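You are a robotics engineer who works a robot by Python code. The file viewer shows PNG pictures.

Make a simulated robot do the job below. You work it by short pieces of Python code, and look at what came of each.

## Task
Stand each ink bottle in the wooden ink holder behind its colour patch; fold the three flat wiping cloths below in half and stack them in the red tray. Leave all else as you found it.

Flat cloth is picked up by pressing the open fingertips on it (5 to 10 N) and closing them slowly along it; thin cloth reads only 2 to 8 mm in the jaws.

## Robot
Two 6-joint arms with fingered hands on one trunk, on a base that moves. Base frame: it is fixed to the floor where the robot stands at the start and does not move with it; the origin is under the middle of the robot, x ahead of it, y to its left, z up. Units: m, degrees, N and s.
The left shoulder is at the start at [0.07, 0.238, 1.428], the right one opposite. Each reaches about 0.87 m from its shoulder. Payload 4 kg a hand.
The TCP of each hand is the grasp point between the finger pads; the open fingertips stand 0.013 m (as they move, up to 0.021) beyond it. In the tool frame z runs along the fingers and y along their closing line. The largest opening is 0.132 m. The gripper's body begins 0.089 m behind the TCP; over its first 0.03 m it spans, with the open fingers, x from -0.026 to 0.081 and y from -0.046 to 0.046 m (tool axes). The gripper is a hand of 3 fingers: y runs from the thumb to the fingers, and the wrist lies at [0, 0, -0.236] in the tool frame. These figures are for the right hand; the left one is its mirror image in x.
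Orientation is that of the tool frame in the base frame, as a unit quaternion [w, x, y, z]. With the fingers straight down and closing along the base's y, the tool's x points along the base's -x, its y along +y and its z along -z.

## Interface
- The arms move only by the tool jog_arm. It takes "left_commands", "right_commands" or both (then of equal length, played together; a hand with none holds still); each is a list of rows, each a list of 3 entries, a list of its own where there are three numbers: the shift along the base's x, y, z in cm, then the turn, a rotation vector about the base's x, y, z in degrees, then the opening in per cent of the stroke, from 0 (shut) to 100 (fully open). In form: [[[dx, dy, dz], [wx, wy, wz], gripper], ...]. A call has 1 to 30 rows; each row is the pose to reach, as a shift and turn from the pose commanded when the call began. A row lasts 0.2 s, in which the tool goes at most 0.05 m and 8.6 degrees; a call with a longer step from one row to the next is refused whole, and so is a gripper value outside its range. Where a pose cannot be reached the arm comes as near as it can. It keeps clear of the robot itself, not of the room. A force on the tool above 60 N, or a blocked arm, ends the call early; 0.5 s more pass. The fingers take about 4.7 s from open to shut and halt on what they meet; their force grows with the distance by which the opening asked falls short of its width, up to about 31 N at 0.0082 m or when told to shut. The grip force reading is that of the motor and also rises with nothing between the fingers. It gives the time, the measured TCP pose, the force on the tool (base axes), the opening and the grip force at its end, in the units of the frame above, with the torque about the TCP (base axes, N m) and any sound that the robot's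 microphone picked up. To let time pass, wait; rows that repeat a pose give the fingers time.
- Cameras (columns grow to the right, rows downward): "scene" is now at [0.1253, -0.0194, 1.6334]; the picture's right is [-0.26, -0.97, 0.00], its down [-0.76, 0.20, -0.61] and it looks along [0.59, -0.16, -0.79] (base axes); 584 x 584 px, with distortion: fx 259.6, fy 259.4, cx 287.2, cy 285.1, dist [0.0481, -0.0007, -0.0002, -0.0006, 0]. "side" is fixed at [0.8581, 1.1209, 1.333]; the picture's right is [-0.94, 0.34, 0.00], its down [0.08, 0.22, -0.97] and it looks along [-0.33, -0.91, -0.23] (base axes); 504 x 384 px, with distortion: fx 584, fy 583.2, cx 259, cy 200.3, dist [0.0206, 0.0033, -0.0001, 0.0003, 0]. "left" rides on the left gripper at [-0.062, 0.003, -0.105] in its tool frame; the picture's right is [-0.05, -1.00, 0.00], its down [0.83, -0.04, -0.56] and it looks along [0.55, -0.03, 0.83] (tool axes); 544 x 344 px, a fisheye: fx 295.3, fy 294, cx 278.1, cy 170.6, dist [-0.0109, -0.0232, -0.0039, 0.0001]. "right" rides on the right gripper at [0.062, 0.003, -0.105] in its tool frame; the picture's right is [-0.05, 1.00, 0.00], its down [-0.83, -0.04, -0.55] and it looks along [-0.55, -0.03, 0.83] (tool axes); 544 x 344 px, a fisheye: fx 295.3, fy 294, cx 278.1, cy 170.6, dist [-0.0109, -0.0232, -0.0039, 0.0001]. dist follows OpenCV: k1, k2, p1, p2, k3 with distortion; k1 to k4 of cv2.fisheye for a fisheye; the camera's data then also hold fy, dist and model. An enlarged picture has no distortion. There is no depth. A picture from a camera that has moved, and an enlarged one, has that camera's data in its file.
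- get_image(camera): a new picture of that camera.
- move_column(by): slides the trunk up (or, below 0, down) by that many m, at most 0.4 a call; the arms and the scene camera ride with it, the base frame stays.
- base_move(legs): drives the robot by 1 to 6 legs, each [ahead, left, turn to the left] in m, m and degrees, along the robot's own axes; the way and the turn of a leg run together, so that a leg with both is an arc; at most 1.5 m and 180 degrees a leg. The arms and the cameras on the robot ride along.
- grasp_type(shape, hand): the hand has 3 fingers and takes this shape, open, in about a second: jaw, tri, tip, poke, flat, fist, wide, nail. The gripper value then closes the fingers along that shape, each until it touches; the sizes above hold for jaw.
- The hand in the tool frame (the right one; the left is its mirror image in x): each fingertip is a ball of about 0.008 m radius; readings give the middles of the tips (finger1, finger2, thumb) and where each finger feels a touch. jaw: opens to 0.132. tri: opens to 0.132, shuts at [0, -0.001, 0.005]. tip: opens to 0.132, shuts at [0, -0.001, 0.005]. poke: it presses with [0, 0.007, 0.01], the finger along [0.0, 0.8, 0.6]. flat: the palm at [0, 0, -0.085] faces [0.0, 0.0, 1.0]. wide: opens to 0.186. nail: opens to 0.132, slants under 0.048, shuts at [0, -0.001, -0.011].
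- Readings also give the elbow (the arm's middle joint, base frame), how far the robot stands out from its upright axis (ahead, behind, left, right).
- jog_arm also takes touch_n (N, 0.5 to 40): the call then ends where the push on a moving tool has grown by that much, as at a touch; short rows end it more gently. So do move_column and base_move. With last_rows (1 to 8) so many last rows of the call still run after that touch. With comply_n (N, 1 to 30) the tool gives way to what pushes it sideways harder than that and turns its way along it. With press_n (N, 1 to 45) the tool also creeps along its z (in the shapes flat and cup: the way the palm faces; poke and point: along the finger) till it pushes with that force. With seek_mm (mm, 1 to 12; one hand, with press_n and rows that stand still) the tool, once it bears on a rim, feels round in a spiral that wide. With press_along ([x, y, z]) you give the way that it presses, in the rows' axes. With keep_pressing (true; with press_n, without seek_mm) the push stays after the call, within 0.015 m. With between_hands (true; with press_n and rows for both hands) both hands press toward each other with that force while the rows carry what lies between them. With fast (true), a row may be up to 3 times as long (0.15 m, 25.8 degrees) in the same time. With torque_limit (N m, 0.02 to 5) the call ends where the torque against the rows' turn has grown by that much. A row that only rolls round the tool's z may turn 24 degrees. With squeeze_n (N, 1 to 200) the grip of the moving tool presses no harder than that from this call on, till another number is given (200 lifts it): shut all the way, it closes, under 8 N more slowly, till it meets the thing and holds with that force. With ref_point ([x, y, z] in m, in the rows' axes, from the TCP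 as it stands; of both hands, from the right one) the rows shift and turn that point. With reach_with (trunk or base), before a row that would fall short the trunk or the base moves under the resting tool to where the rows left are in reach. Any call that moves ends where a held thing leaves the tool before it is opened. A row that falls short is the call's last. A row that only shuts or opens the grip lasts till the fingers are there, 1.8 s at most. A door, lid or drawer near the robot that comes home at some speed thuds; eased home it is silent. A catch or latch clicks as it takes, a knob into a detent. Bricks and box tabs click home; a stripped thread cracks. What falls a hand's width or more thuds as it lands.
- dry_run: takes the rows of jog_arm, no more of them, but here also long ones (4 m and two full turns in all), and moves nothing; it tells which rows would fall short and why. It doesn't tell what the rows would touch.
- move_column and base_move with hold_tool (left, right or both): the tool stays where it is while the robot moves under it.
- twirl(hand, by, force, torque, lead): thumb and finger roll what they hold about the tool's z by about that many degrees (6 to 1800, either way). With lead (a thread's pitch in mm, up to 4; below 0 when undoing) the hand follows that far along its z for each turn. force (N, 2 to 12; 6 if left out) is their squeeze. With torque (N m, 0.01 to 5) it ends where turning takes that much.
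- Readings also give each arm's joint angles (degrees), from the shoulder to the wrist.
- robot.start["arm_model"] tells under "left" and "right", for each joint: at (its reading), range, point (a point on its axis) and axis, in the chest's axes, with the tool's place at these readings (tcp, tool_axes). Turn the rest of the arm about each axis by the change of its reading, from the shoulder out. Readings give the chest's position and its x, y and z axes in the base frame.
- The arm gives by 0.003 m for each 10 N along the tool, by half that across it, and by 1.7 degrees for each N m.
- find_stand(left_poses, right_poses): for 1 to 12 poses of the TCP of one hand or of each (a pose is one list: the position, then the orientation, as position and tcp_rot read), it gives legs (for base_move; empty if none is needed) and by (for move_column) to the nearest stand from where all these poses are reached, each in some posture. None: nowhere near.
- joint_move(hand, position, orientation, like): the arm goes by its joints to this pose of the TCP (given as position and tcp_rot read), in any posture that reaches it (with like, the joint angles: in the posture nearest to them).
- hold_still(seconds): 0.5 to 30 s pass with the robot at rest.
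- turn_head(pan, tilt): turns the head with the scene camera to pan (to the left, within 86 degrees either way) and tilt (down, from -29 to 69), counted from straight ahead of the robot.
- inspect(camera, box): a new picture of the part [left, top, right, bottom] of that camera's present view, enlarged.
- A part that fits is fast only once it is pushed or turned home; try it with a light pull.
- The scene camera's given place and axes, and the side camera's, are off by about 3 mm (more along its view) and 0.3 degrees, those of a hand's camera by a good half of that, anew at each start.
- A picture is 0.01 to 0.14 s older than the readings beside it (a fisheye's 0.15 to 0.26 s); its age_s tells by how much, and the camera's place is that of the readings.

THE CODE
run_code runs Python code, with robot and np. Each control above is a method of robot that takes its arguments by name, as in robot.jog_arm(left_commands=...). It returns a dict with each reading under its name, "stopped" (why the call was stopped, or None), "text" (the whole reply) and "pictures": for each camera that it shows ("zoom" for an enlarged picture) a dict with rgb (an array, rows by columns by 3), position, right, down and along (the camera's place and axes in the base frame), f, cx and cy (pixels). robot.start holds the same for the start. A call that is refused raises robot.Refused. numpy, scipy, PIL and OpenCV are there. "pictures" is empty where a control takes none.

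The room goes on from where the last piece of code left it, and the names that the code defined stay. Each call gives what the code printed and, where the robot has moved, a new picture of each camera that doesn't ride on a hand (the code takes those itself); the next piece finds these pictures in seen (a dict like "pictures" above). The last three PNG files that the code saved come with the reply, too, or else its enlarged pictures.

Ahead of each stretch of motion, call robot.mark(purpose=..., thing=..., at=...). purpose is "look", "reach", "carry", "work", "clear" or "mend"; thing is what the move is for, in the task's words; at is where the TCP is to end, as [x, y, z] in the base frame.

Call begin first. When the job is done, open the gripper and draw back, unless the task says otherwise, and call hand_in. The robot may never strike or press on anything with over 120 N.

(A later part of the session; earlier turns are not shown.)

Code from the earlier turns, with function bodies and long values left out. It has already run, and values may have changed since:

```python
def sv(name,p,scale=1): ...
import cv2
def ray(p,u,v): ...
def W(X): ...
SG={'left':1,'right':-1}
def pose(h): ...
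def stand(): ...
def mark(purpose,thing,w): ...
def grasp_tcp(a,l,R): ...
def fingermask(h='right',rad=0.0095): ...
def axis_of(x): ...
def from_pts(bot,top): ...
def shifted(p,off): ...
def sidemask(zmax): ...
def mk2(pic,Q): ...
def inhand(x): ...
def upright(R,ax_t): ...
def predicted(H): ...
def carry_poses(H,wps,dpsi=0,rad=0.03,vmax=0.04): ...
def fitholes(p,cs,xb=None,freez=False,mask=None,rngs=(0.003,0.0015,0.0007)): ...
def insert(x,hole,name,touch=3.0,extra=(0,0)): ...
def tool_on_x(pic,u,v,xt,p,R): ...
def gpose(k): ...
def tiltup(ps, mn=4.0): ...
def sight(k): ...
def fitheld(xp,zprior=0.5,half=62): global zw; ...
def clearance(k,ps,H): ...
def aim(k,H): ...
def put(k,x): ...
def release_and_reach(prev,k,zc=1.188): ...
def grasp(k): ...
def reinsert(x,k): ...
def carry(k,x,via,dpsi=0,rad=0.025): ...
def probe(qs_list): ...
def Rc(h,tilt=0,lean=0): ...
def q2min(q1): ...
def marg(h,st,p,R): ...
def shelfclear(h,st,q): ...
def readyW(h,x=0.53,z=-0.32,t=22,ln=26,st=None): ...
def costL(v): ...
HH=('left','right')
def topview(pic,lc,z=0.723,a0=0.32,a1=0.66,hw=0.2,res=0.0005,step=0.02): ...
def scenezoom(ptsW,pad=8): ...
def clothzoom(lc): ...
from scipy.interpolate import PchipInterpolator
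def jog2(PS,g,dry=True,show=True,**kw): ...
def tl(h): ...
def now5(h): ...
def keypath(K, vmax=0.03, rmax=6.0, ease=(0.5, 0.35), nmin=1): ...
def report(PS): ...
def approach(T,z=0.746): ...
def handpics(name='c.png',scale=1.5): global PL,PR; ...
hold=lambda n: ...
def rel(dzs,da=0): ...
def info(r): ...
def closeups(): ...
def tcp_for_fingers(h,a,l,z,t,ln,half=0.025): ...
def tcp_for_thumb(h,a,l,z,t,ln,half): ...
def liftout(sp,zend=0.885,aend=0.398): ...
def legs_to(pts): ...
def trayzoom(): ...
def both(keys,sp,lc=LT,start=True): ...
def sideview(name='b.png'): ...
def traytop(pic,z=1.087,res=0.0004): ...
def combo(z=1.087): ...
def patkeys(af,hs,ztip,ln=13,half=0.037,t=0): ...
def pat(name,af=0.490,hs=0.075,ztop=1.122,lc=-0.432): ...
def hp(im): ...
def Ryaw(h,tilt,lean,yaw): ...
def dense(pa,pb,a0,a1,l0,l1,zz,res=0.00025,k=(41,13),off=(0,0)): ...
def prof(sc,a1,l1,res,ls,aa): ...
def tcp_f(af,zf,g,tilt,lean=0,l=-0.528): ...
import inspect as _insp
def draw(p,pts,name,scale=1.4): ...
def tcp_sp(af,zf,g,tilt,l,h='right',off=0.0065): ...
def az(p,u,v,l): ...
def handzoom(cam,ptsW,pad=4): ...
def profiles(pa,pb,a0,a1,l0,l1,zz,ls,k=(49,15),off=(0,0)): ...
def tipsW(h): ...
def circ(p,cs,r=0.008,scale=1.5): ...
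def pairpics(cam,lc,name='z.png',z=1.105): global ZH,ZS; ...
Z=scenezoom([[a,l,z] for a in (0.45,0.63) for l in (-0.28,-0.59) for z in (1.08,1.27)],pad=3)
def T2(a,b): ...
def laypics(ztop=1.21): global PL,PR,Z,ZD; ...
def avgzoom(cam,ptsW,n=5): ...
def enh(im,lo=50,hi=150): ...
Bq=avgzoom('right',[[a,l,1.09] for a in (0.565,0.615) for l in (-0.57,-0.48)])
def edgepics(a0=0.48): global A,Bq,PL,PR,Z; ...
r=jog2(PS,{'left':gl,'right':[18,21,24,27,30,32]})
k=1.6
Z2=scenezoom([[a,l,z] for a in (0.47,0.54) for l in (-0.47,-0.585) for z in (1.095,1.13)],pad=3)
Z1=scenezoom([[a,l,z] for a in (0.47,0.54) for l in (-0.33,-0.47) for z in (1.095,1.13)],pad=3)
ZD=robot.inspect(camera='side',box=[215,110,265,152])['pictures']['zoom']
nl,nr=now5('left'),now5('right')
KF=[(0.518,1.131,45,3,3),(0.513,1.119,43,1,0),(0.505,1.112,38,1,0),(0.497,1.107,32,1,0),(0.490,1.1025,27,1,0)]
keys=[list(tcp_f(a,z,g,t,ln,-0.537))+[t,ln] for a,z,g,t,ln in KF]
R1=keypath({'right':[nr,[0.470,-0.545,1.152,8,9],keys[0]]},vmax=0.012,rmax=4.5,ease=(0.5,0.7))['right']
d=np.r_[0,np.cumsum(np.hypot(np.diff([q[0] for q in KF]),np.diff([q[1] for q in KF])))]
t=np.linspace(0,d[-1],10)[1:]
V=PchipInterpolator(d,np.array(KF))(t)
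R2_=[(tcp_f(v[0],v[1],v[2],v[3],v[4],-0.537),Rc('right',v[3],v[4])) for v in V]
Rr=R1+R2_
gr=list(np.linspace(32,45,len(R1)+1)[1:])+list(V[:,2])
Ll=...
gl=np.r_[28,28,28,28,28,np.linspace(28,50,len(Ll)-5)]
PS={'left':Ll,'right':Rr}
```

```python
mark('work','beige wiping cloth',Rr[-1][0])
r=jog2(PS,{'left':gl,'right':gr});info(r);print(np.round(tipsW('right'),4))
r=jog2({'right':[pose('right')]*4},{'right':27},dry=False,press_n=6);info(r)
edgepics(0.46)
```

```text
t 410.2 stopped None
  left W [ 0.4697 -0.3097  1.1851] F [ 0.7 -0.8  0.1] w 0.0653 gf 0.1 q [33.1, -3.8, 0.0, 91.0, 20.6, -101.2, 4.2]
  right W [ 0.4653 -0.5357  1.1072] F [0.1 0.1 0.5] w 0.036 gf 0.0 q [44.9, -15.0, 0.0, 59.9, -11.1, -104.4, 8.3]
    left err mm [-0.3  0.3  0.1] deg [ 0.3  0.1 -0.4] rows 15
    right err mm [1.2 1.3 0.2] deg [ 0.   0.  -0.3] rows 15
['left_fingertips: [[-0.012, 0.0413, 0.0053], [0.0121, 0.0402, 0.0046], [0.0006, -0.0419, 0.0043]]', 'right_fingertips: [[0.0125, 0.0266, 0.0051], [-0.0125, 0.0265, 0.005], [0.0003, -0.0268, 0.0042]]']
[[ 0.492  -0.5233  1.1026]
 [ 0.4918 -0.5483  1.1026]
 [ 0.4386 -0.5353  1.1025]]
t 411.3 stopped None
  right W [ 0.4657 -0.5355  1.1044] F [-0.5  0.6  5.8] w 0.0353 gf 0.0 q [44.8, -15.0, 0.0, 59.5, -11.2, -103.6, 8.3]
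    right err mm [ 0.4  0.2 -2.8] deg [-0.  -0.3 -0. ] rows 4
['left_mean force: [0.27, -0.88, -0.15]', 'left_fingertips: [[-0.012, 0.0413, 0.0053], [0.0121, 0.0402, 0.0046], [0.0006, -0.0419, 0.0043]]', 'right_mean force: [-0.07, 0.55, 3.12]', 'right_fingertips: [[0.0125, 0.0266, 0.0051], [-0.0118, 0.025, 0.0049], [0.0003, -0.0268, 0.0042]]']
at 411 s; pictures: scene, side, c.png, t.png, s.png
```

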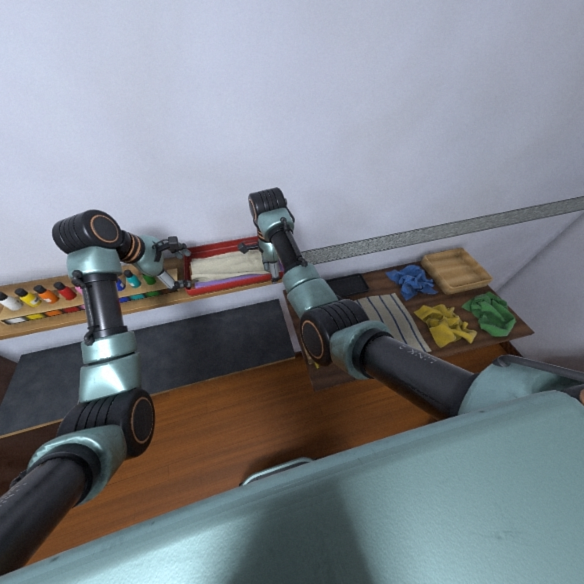

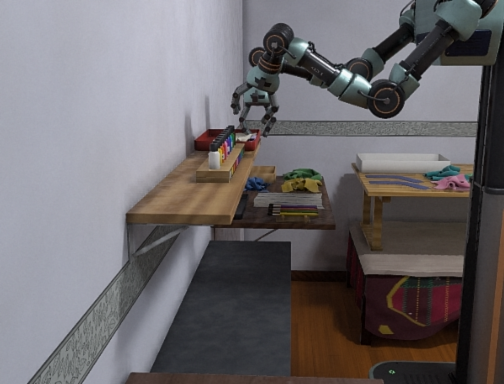

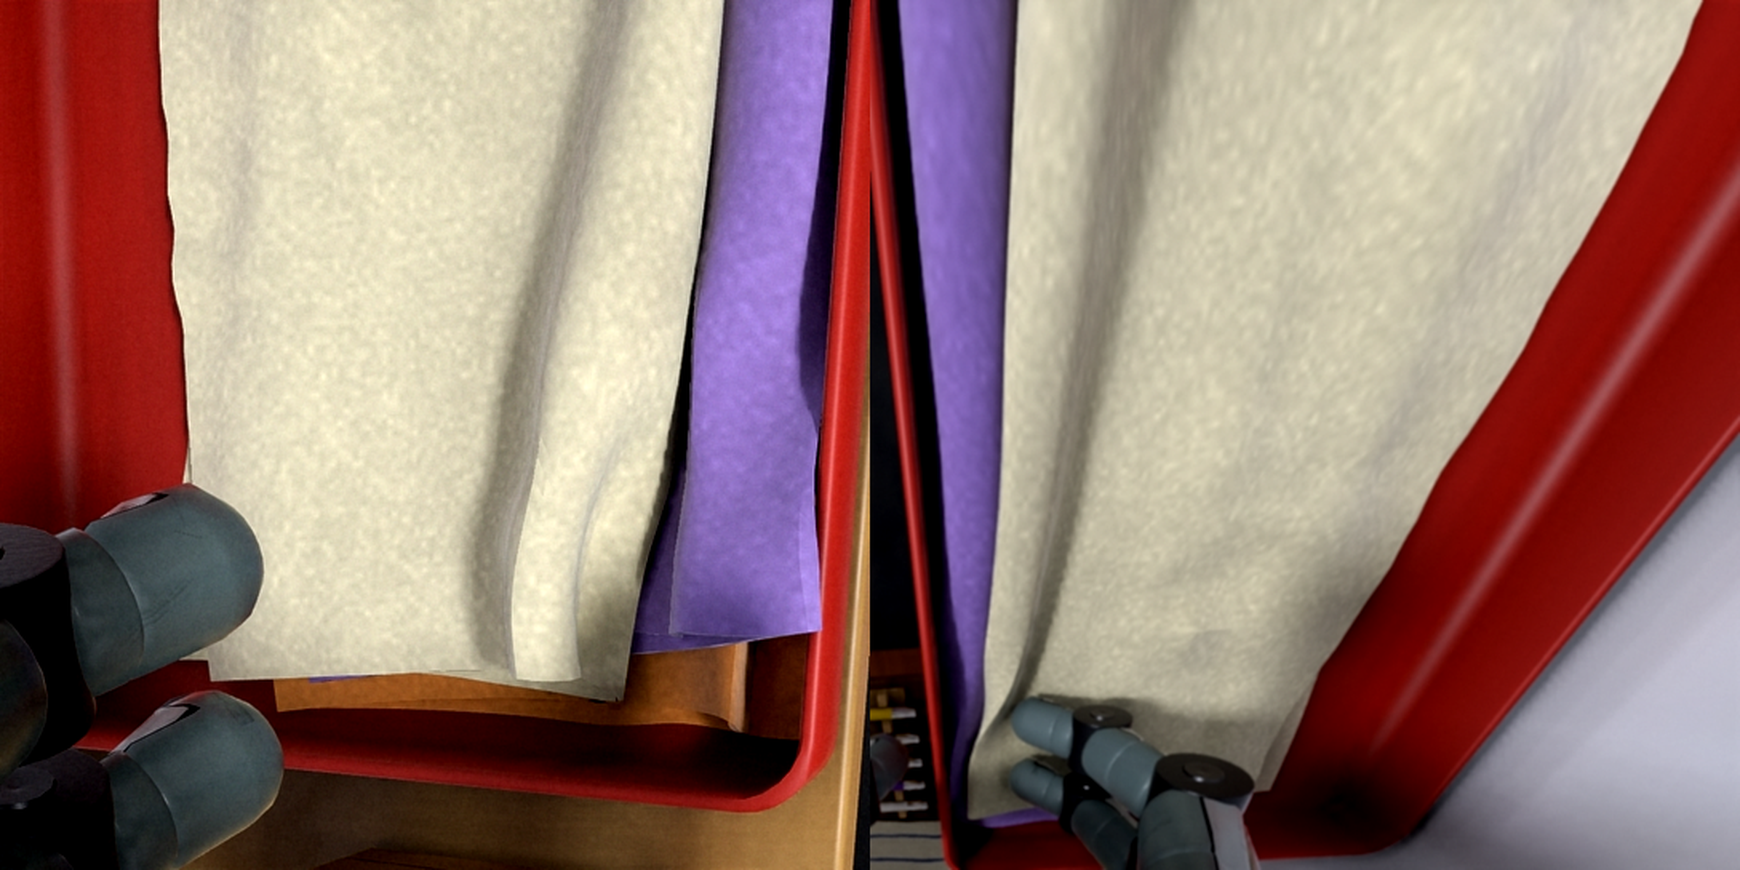

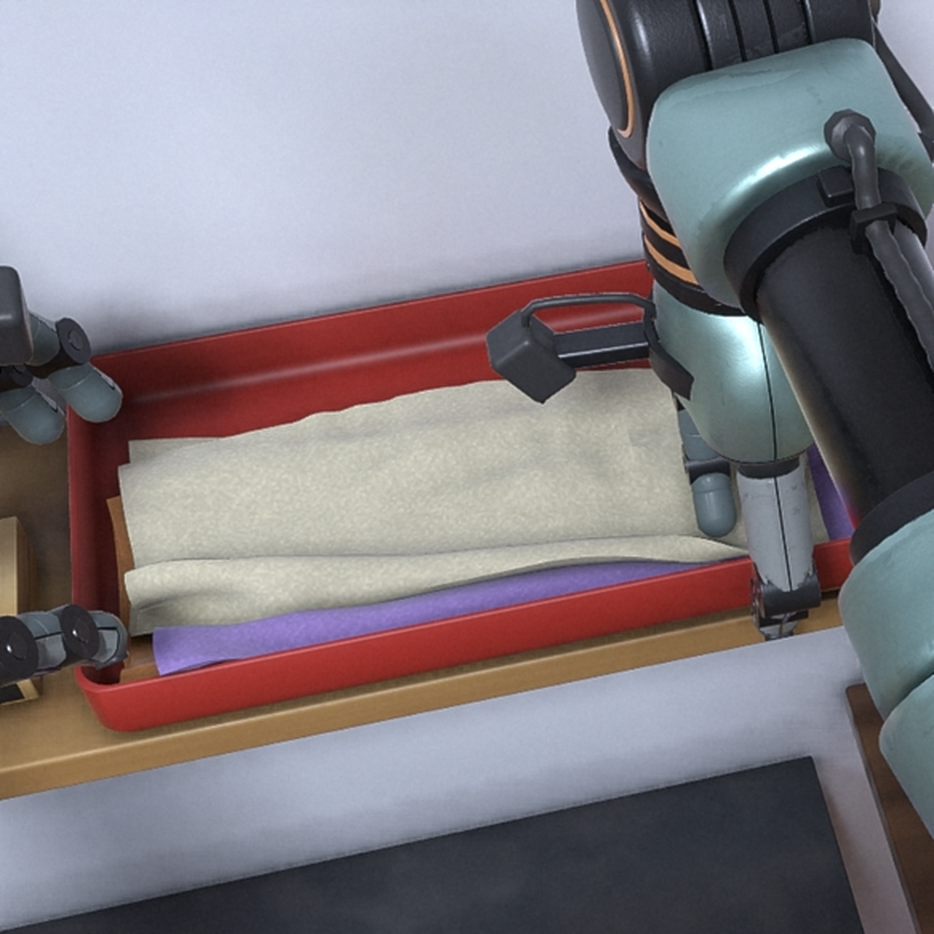

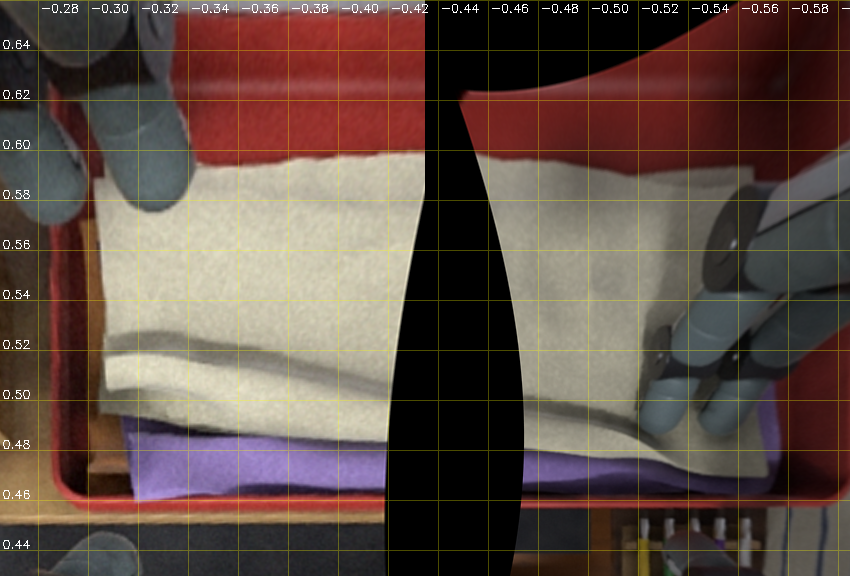

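```python
nr=now5('right')
Rr=keypath({'right':[nr,[nr[0],nr[1],1.120,1,1],[0.466,-0.541,1.142,7,8],[0.462,-0.556,1.180,20,22]]},vmax=0.012,rmax=4.5)['right']
PS={'right':Rr};report(PS)
mark('clear','beige wiping cloth',Rr[-1][0])
gr=np.r_[27,27,27,np.linspace(27,50,len(Rr)-2)[1:]]
r=jog2(PS,{'right':gr});info(r)
edgepics(0.46)
ZD=robot.inspect(camera='side',box=[192,108,266,156])['pictures']['zoom'];sv('s.png',ZD,1.6)
```

```text
right margin [4, 5, 5, 7, 9, 9, 10, 12, 12] shelf mm [-12, -1, 10, 20, 30, 39, 48, 54, 57]
t 413.5 stopped None
  right W [ 0.4612 -0.5563  1.177 ] F [0.2 0.1 0.2] w 0.0653 gf 0.0 q [32.4, -3.7, 0.0, 91.7, 19.0, -103.3, 5.3]
    right err mm [-0.8 -0.3 -3. ] deg [-0.   0.4  0.3] rows 9
['left_fingertips: [[-0.012, 0.0413, 0.0053], [0.0121, 0.0402, 0.0046], [0.0006, -0.0419, 0.0043]]', 'right_fingertips: [[0.0123, 0.0397, 0.0056], [-0.0117, 0.0407, 0.0051], [0.0, -0.0412, 0.0041]]']
at 414 s; pictures: scene, side, c.png, t.png, s.png
```

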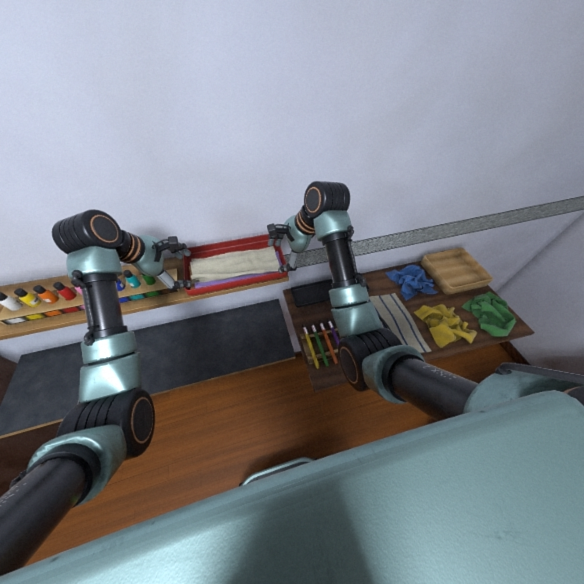

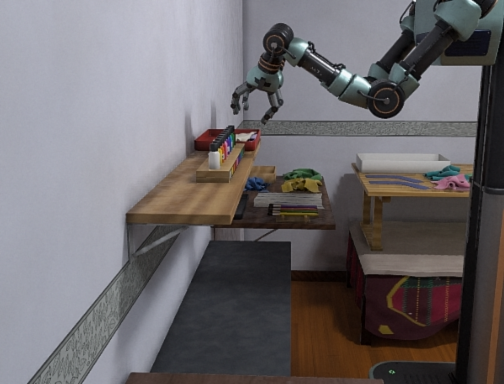

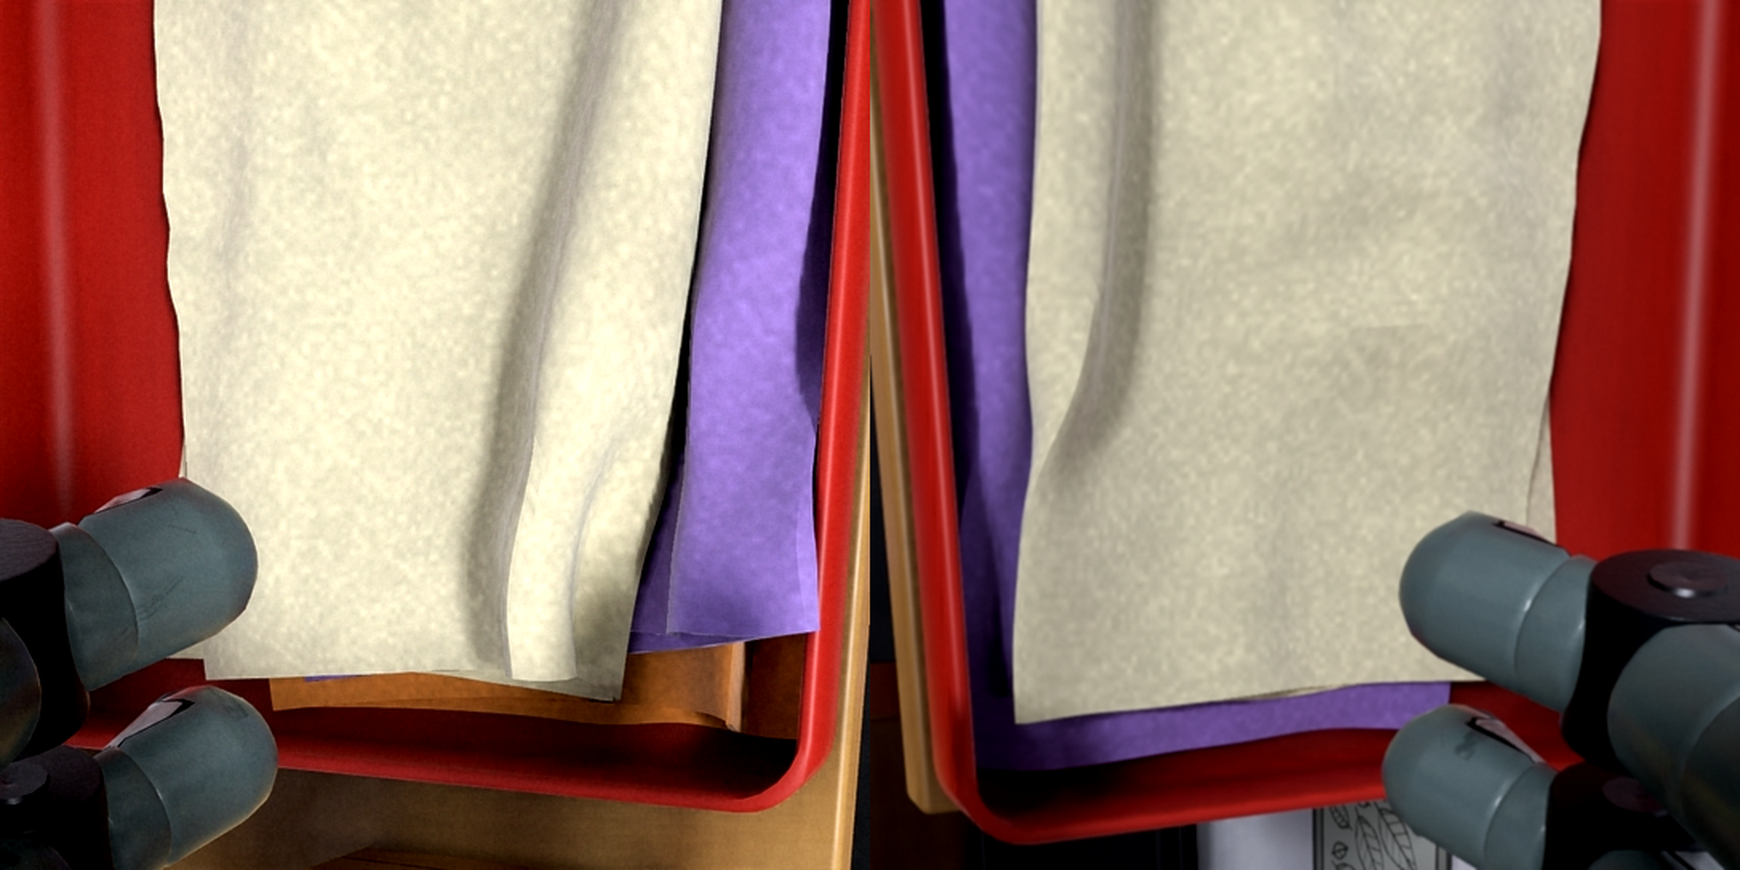

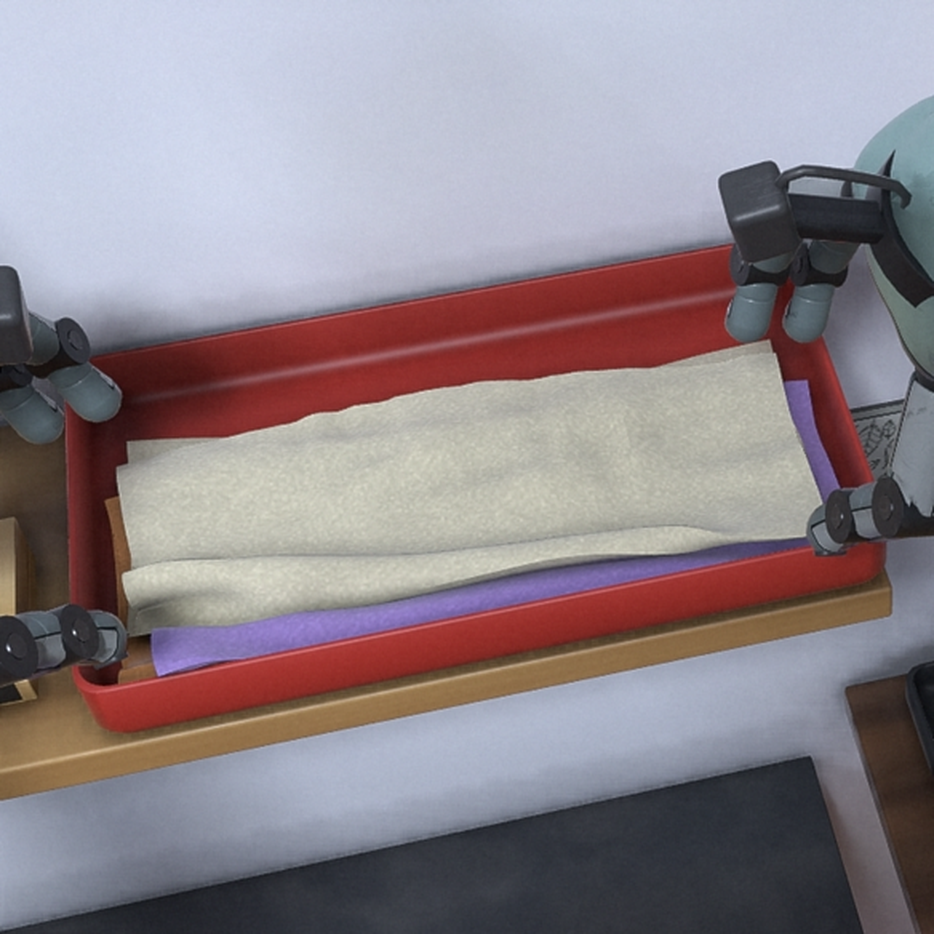

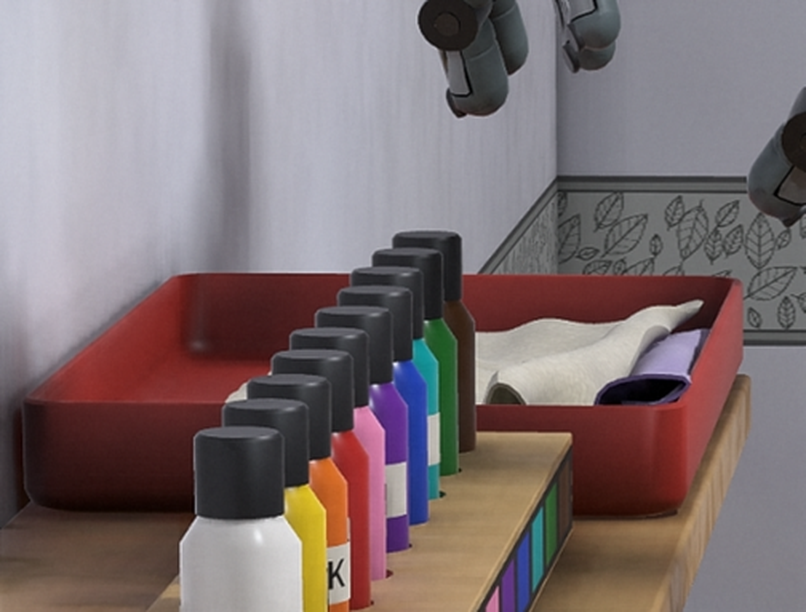

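```python
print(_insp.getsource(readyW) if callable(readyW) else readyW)
st=stand();print(st,now5('left'),now5('right'))
print({k:robot.start[k] for k in ('left_position','left_tcp_rot','right_position','right_tcp_rot','chest position')})
for a,dl,z,t,ln in [(0.40,0.15,1.185,28,32),(0.36,0.17,1.18,32,36),(0.33,0.19,1.17,32,38),(0.33,0.21,1.15,30,34),(0.30,0.22,1.13,30,34),(0.33,0.23,1.17,36,30)]:
    print((a,dl,z,t,ln),[(round(m),None if q is None else np.round(q).astype(int).tolist()) for m,q in [marg(h,st,np.array([a,st[1]+SG[h]*dl,z]),Rc(h,t,ln)) for h in HH]])
```

```text
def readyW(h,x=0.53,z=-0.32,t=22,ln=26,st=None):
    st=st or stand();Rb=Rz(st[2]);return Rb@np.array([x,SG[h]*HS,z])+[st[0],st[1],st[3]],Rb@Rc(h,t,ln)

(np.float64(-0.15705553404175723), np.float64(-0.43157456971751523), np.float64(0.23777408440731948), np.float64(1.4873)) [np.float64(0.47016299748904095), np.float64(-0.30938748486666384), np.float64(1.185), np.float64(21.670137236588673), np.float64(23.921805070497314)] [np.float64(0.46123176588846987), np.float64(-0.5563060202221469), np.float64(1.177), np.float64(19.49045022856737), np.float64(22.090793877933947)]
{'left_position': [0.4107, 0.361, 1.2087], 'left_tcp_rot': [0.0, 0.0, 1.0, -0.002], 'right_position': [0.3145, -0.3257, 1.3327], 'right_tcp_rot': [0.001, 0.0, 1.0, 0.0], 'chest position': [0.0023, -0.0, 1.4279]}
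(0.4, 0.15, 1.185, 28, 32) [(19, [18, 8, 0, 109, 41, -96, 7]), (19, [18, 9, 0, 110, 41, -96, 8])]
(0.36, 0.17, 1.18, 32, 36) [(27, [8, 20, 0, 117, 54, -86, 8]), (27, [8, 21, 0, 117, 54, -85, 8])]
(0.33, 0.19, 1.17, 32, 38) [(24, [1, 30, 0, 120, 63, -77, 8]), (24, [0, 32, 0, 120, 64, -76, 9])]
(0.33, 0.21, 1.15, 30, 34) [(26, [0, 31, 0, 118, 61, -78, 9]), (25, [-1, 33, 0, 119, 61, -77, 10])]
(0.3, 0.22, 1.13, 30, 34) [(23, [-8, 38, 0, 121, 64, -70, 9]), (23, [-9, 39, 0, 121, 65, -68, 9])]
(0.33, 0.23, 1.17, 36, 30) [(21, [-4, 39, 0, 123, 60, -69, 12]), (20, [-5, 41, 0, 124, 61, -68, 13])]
at 414 s; pictures: none, as the robot has not moved
```

```python
st=stand()
K={h:[now5(h),[0.41,st[1]+SG[h]*0.14,1.19,27,30],[0.33,st[1]+SG[h]*0.19,1.175,32,37]] for h in HH}
PS=keypath(K,vmax=0.018,rmax=4,nmin=12);report(PS)
mark('clear','wiping cloths',PS['right'][-1][0])
r=jog2(PS,np.linspace(50,100,len(PS['left'])+1)[1:]);info(r)
Z=trayzoom();sv('t.png',traytop(Z,1.092))
ZB=scenezoom([[a,l,z] for a in (0.45,0.56) for l in (0.17,-0.27) for z in (1.08,1.16)]);sv('b.png',ZB,1.8)
ZD=robot.inspect(camera='side',box=[185,110,275,195])['pictures']['zoom'];sv('s.png',ZD,1.6)
```

```text
left margin [14, 14, 14, 15, 16, 18, 20, 23, 26, 25, 24, 23] shelf mm [63, 65, 68, 73, 79, 86, 93, 101, 109, 117, 123, 126]
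right margin [12, 13, 14, 15, 16, 18, 21, 24, 26, 24, 23, 23] shelf mm [56, 61, 67, 73, 79, 86, 93, 100, 108, 117, 123, 126]
t 416.3 stopped None
  left W [ 0.3298 -0.2415  1.1756] F [ 0.6 -0.9  0.1] w 0.132 gf 0.0 q [1.5, 30.1, 0.0, 120.9, 62.0, -78.6, 10.3]
  right W [ 0.33   -0.6215  1.1751] F [0.2 0.3 0.3] w 0.132 gf 0.1 q [0.9, 31.4, 0.0, 121.1, 62.6, -77.6, 10.8]
    left err mm [-0.2  0.   0.6] deg [0.  0.1 0.4] rows 12
    right err mm [-0.   0.1  0.1] deg [-0.2  0.1 -0.1] rows 12
['left_fingertips: [[-0.0115, 0.0745, 0.0048], [0.0121, 0.0731, 0.0046], [-0.0002, -0.0748, 0.0039]]', 'right_fingertips: [[0.0122, 0.0745, 0.0058], [-0.012, 0.0741, 0.0046], [0.0, -0.0746, 0.0043]]']
at 416 s; pictures: scene, side, t.png, b.png, s.png
```

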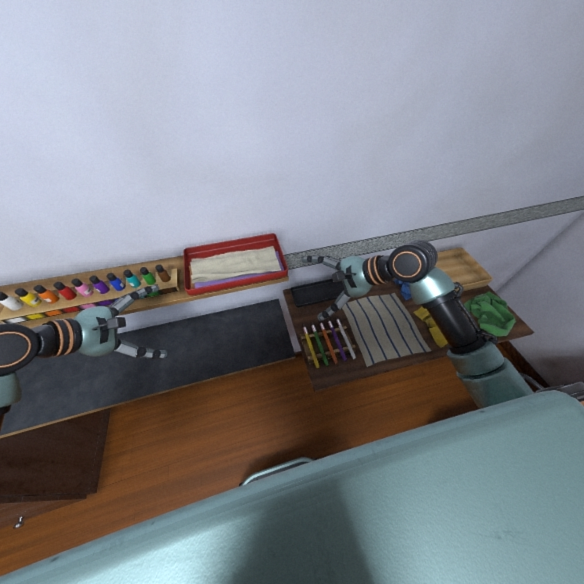

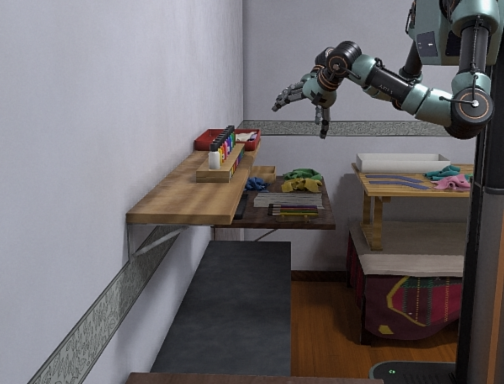

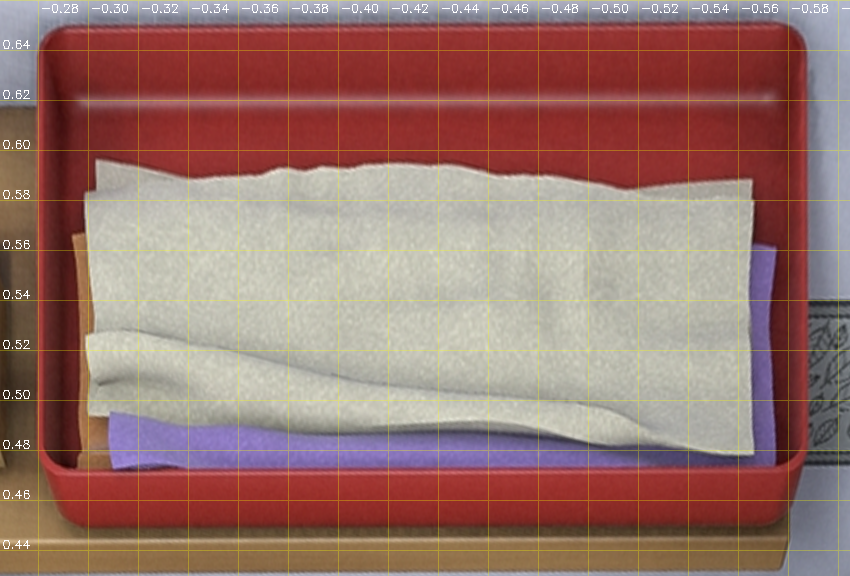

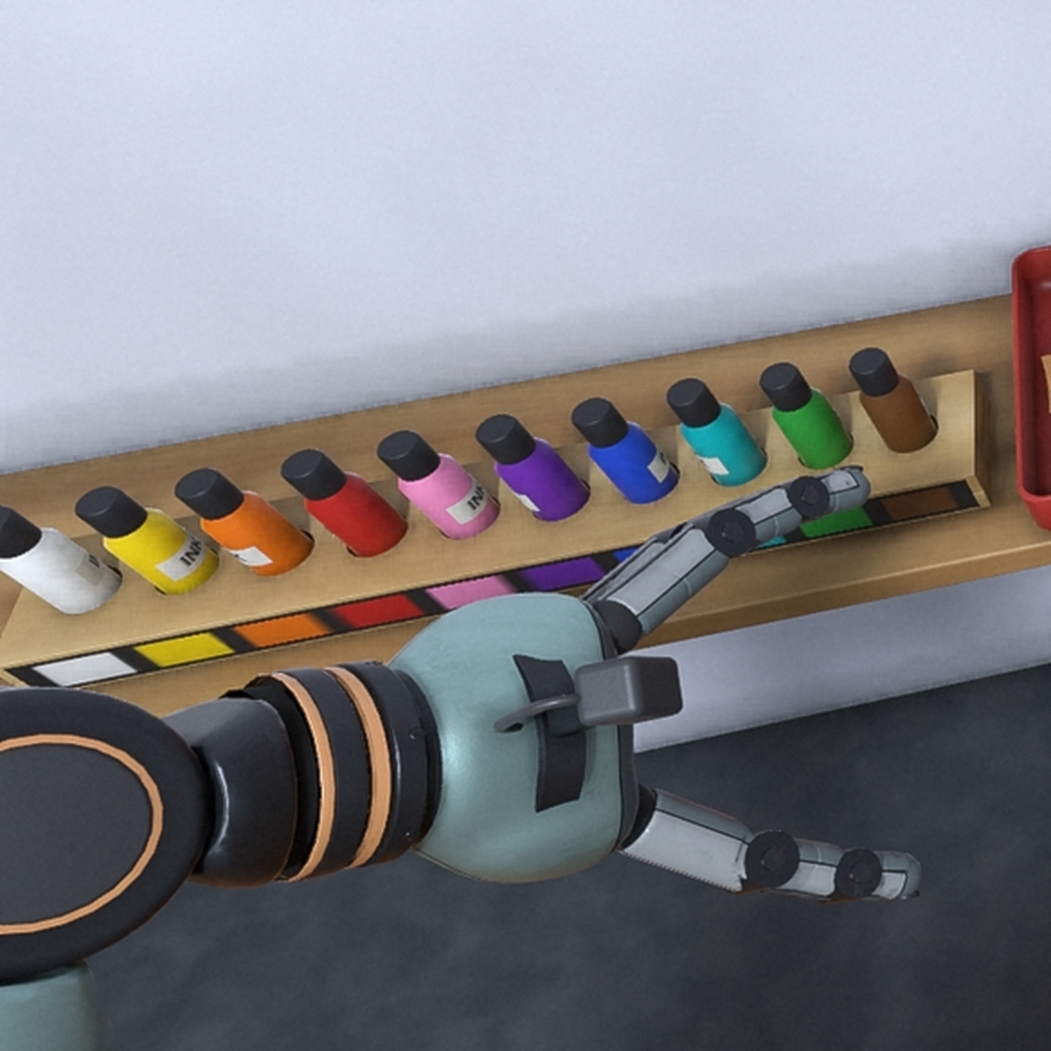

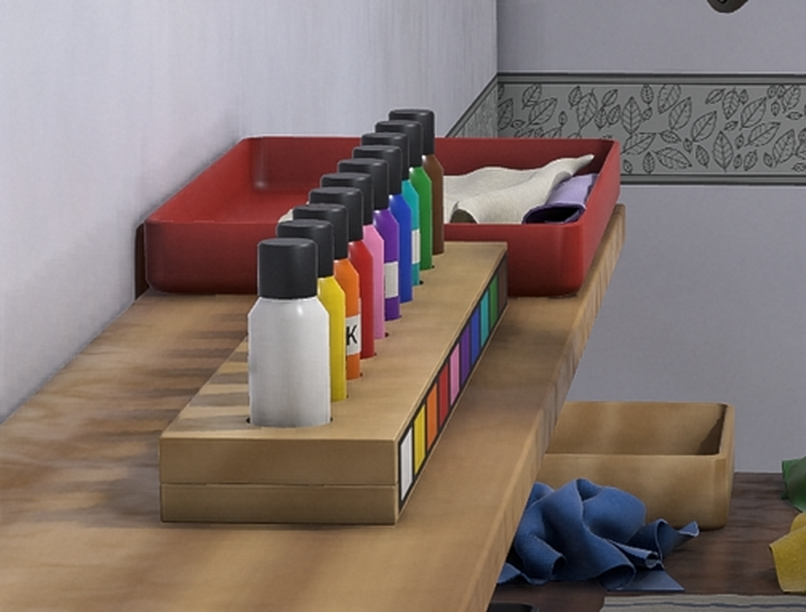

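```python
a=robot.start['pictures']['side']['rgb'];b=robot.get_image(camera='side')['pictures']['side']['rgb']
d=np.clip(np.abs(cv2.GaussianBlur(a,(3,3),0).astype(int)-cv2.GaussianBlur(b,(3,3),0).astype(int))*4,0,255).astype(np.uint8)
sv('d.png',np.hstack([a,b,d]),1.25)
```

```text
at 416 s; pictures: d.png
```

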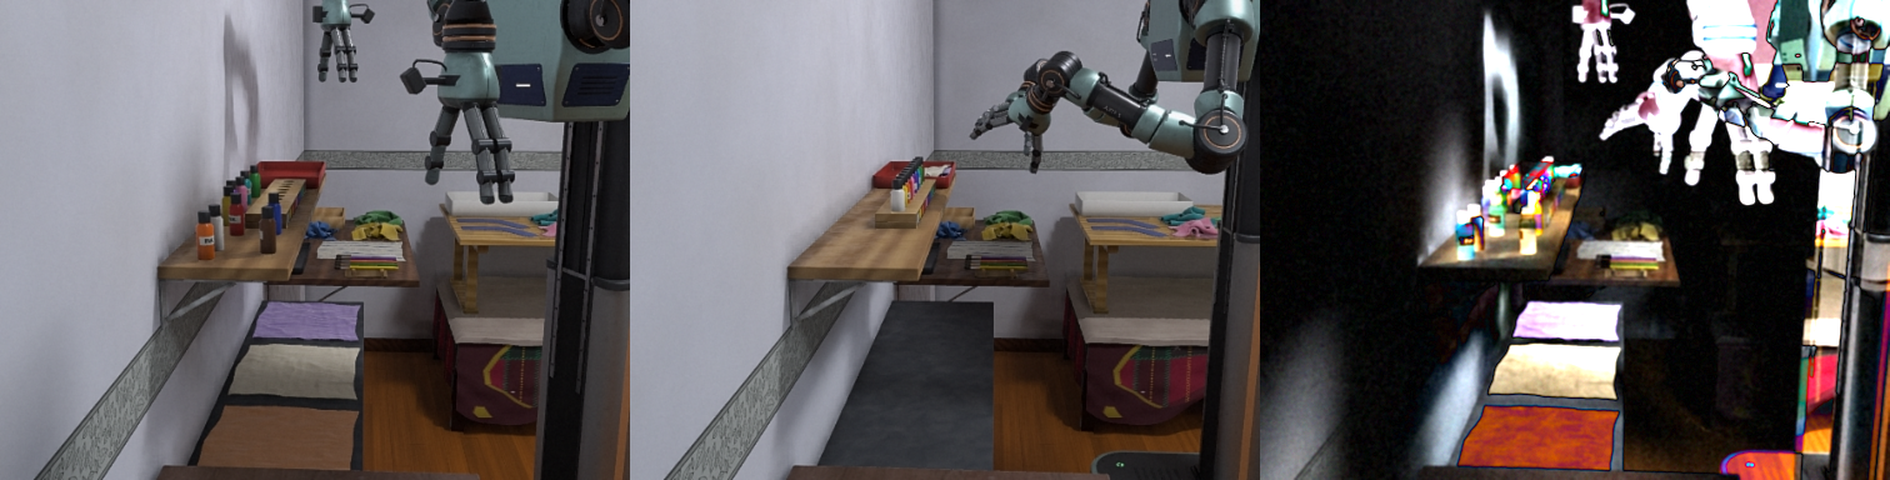

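Request:
hand_in()

```text
Handed in.
```

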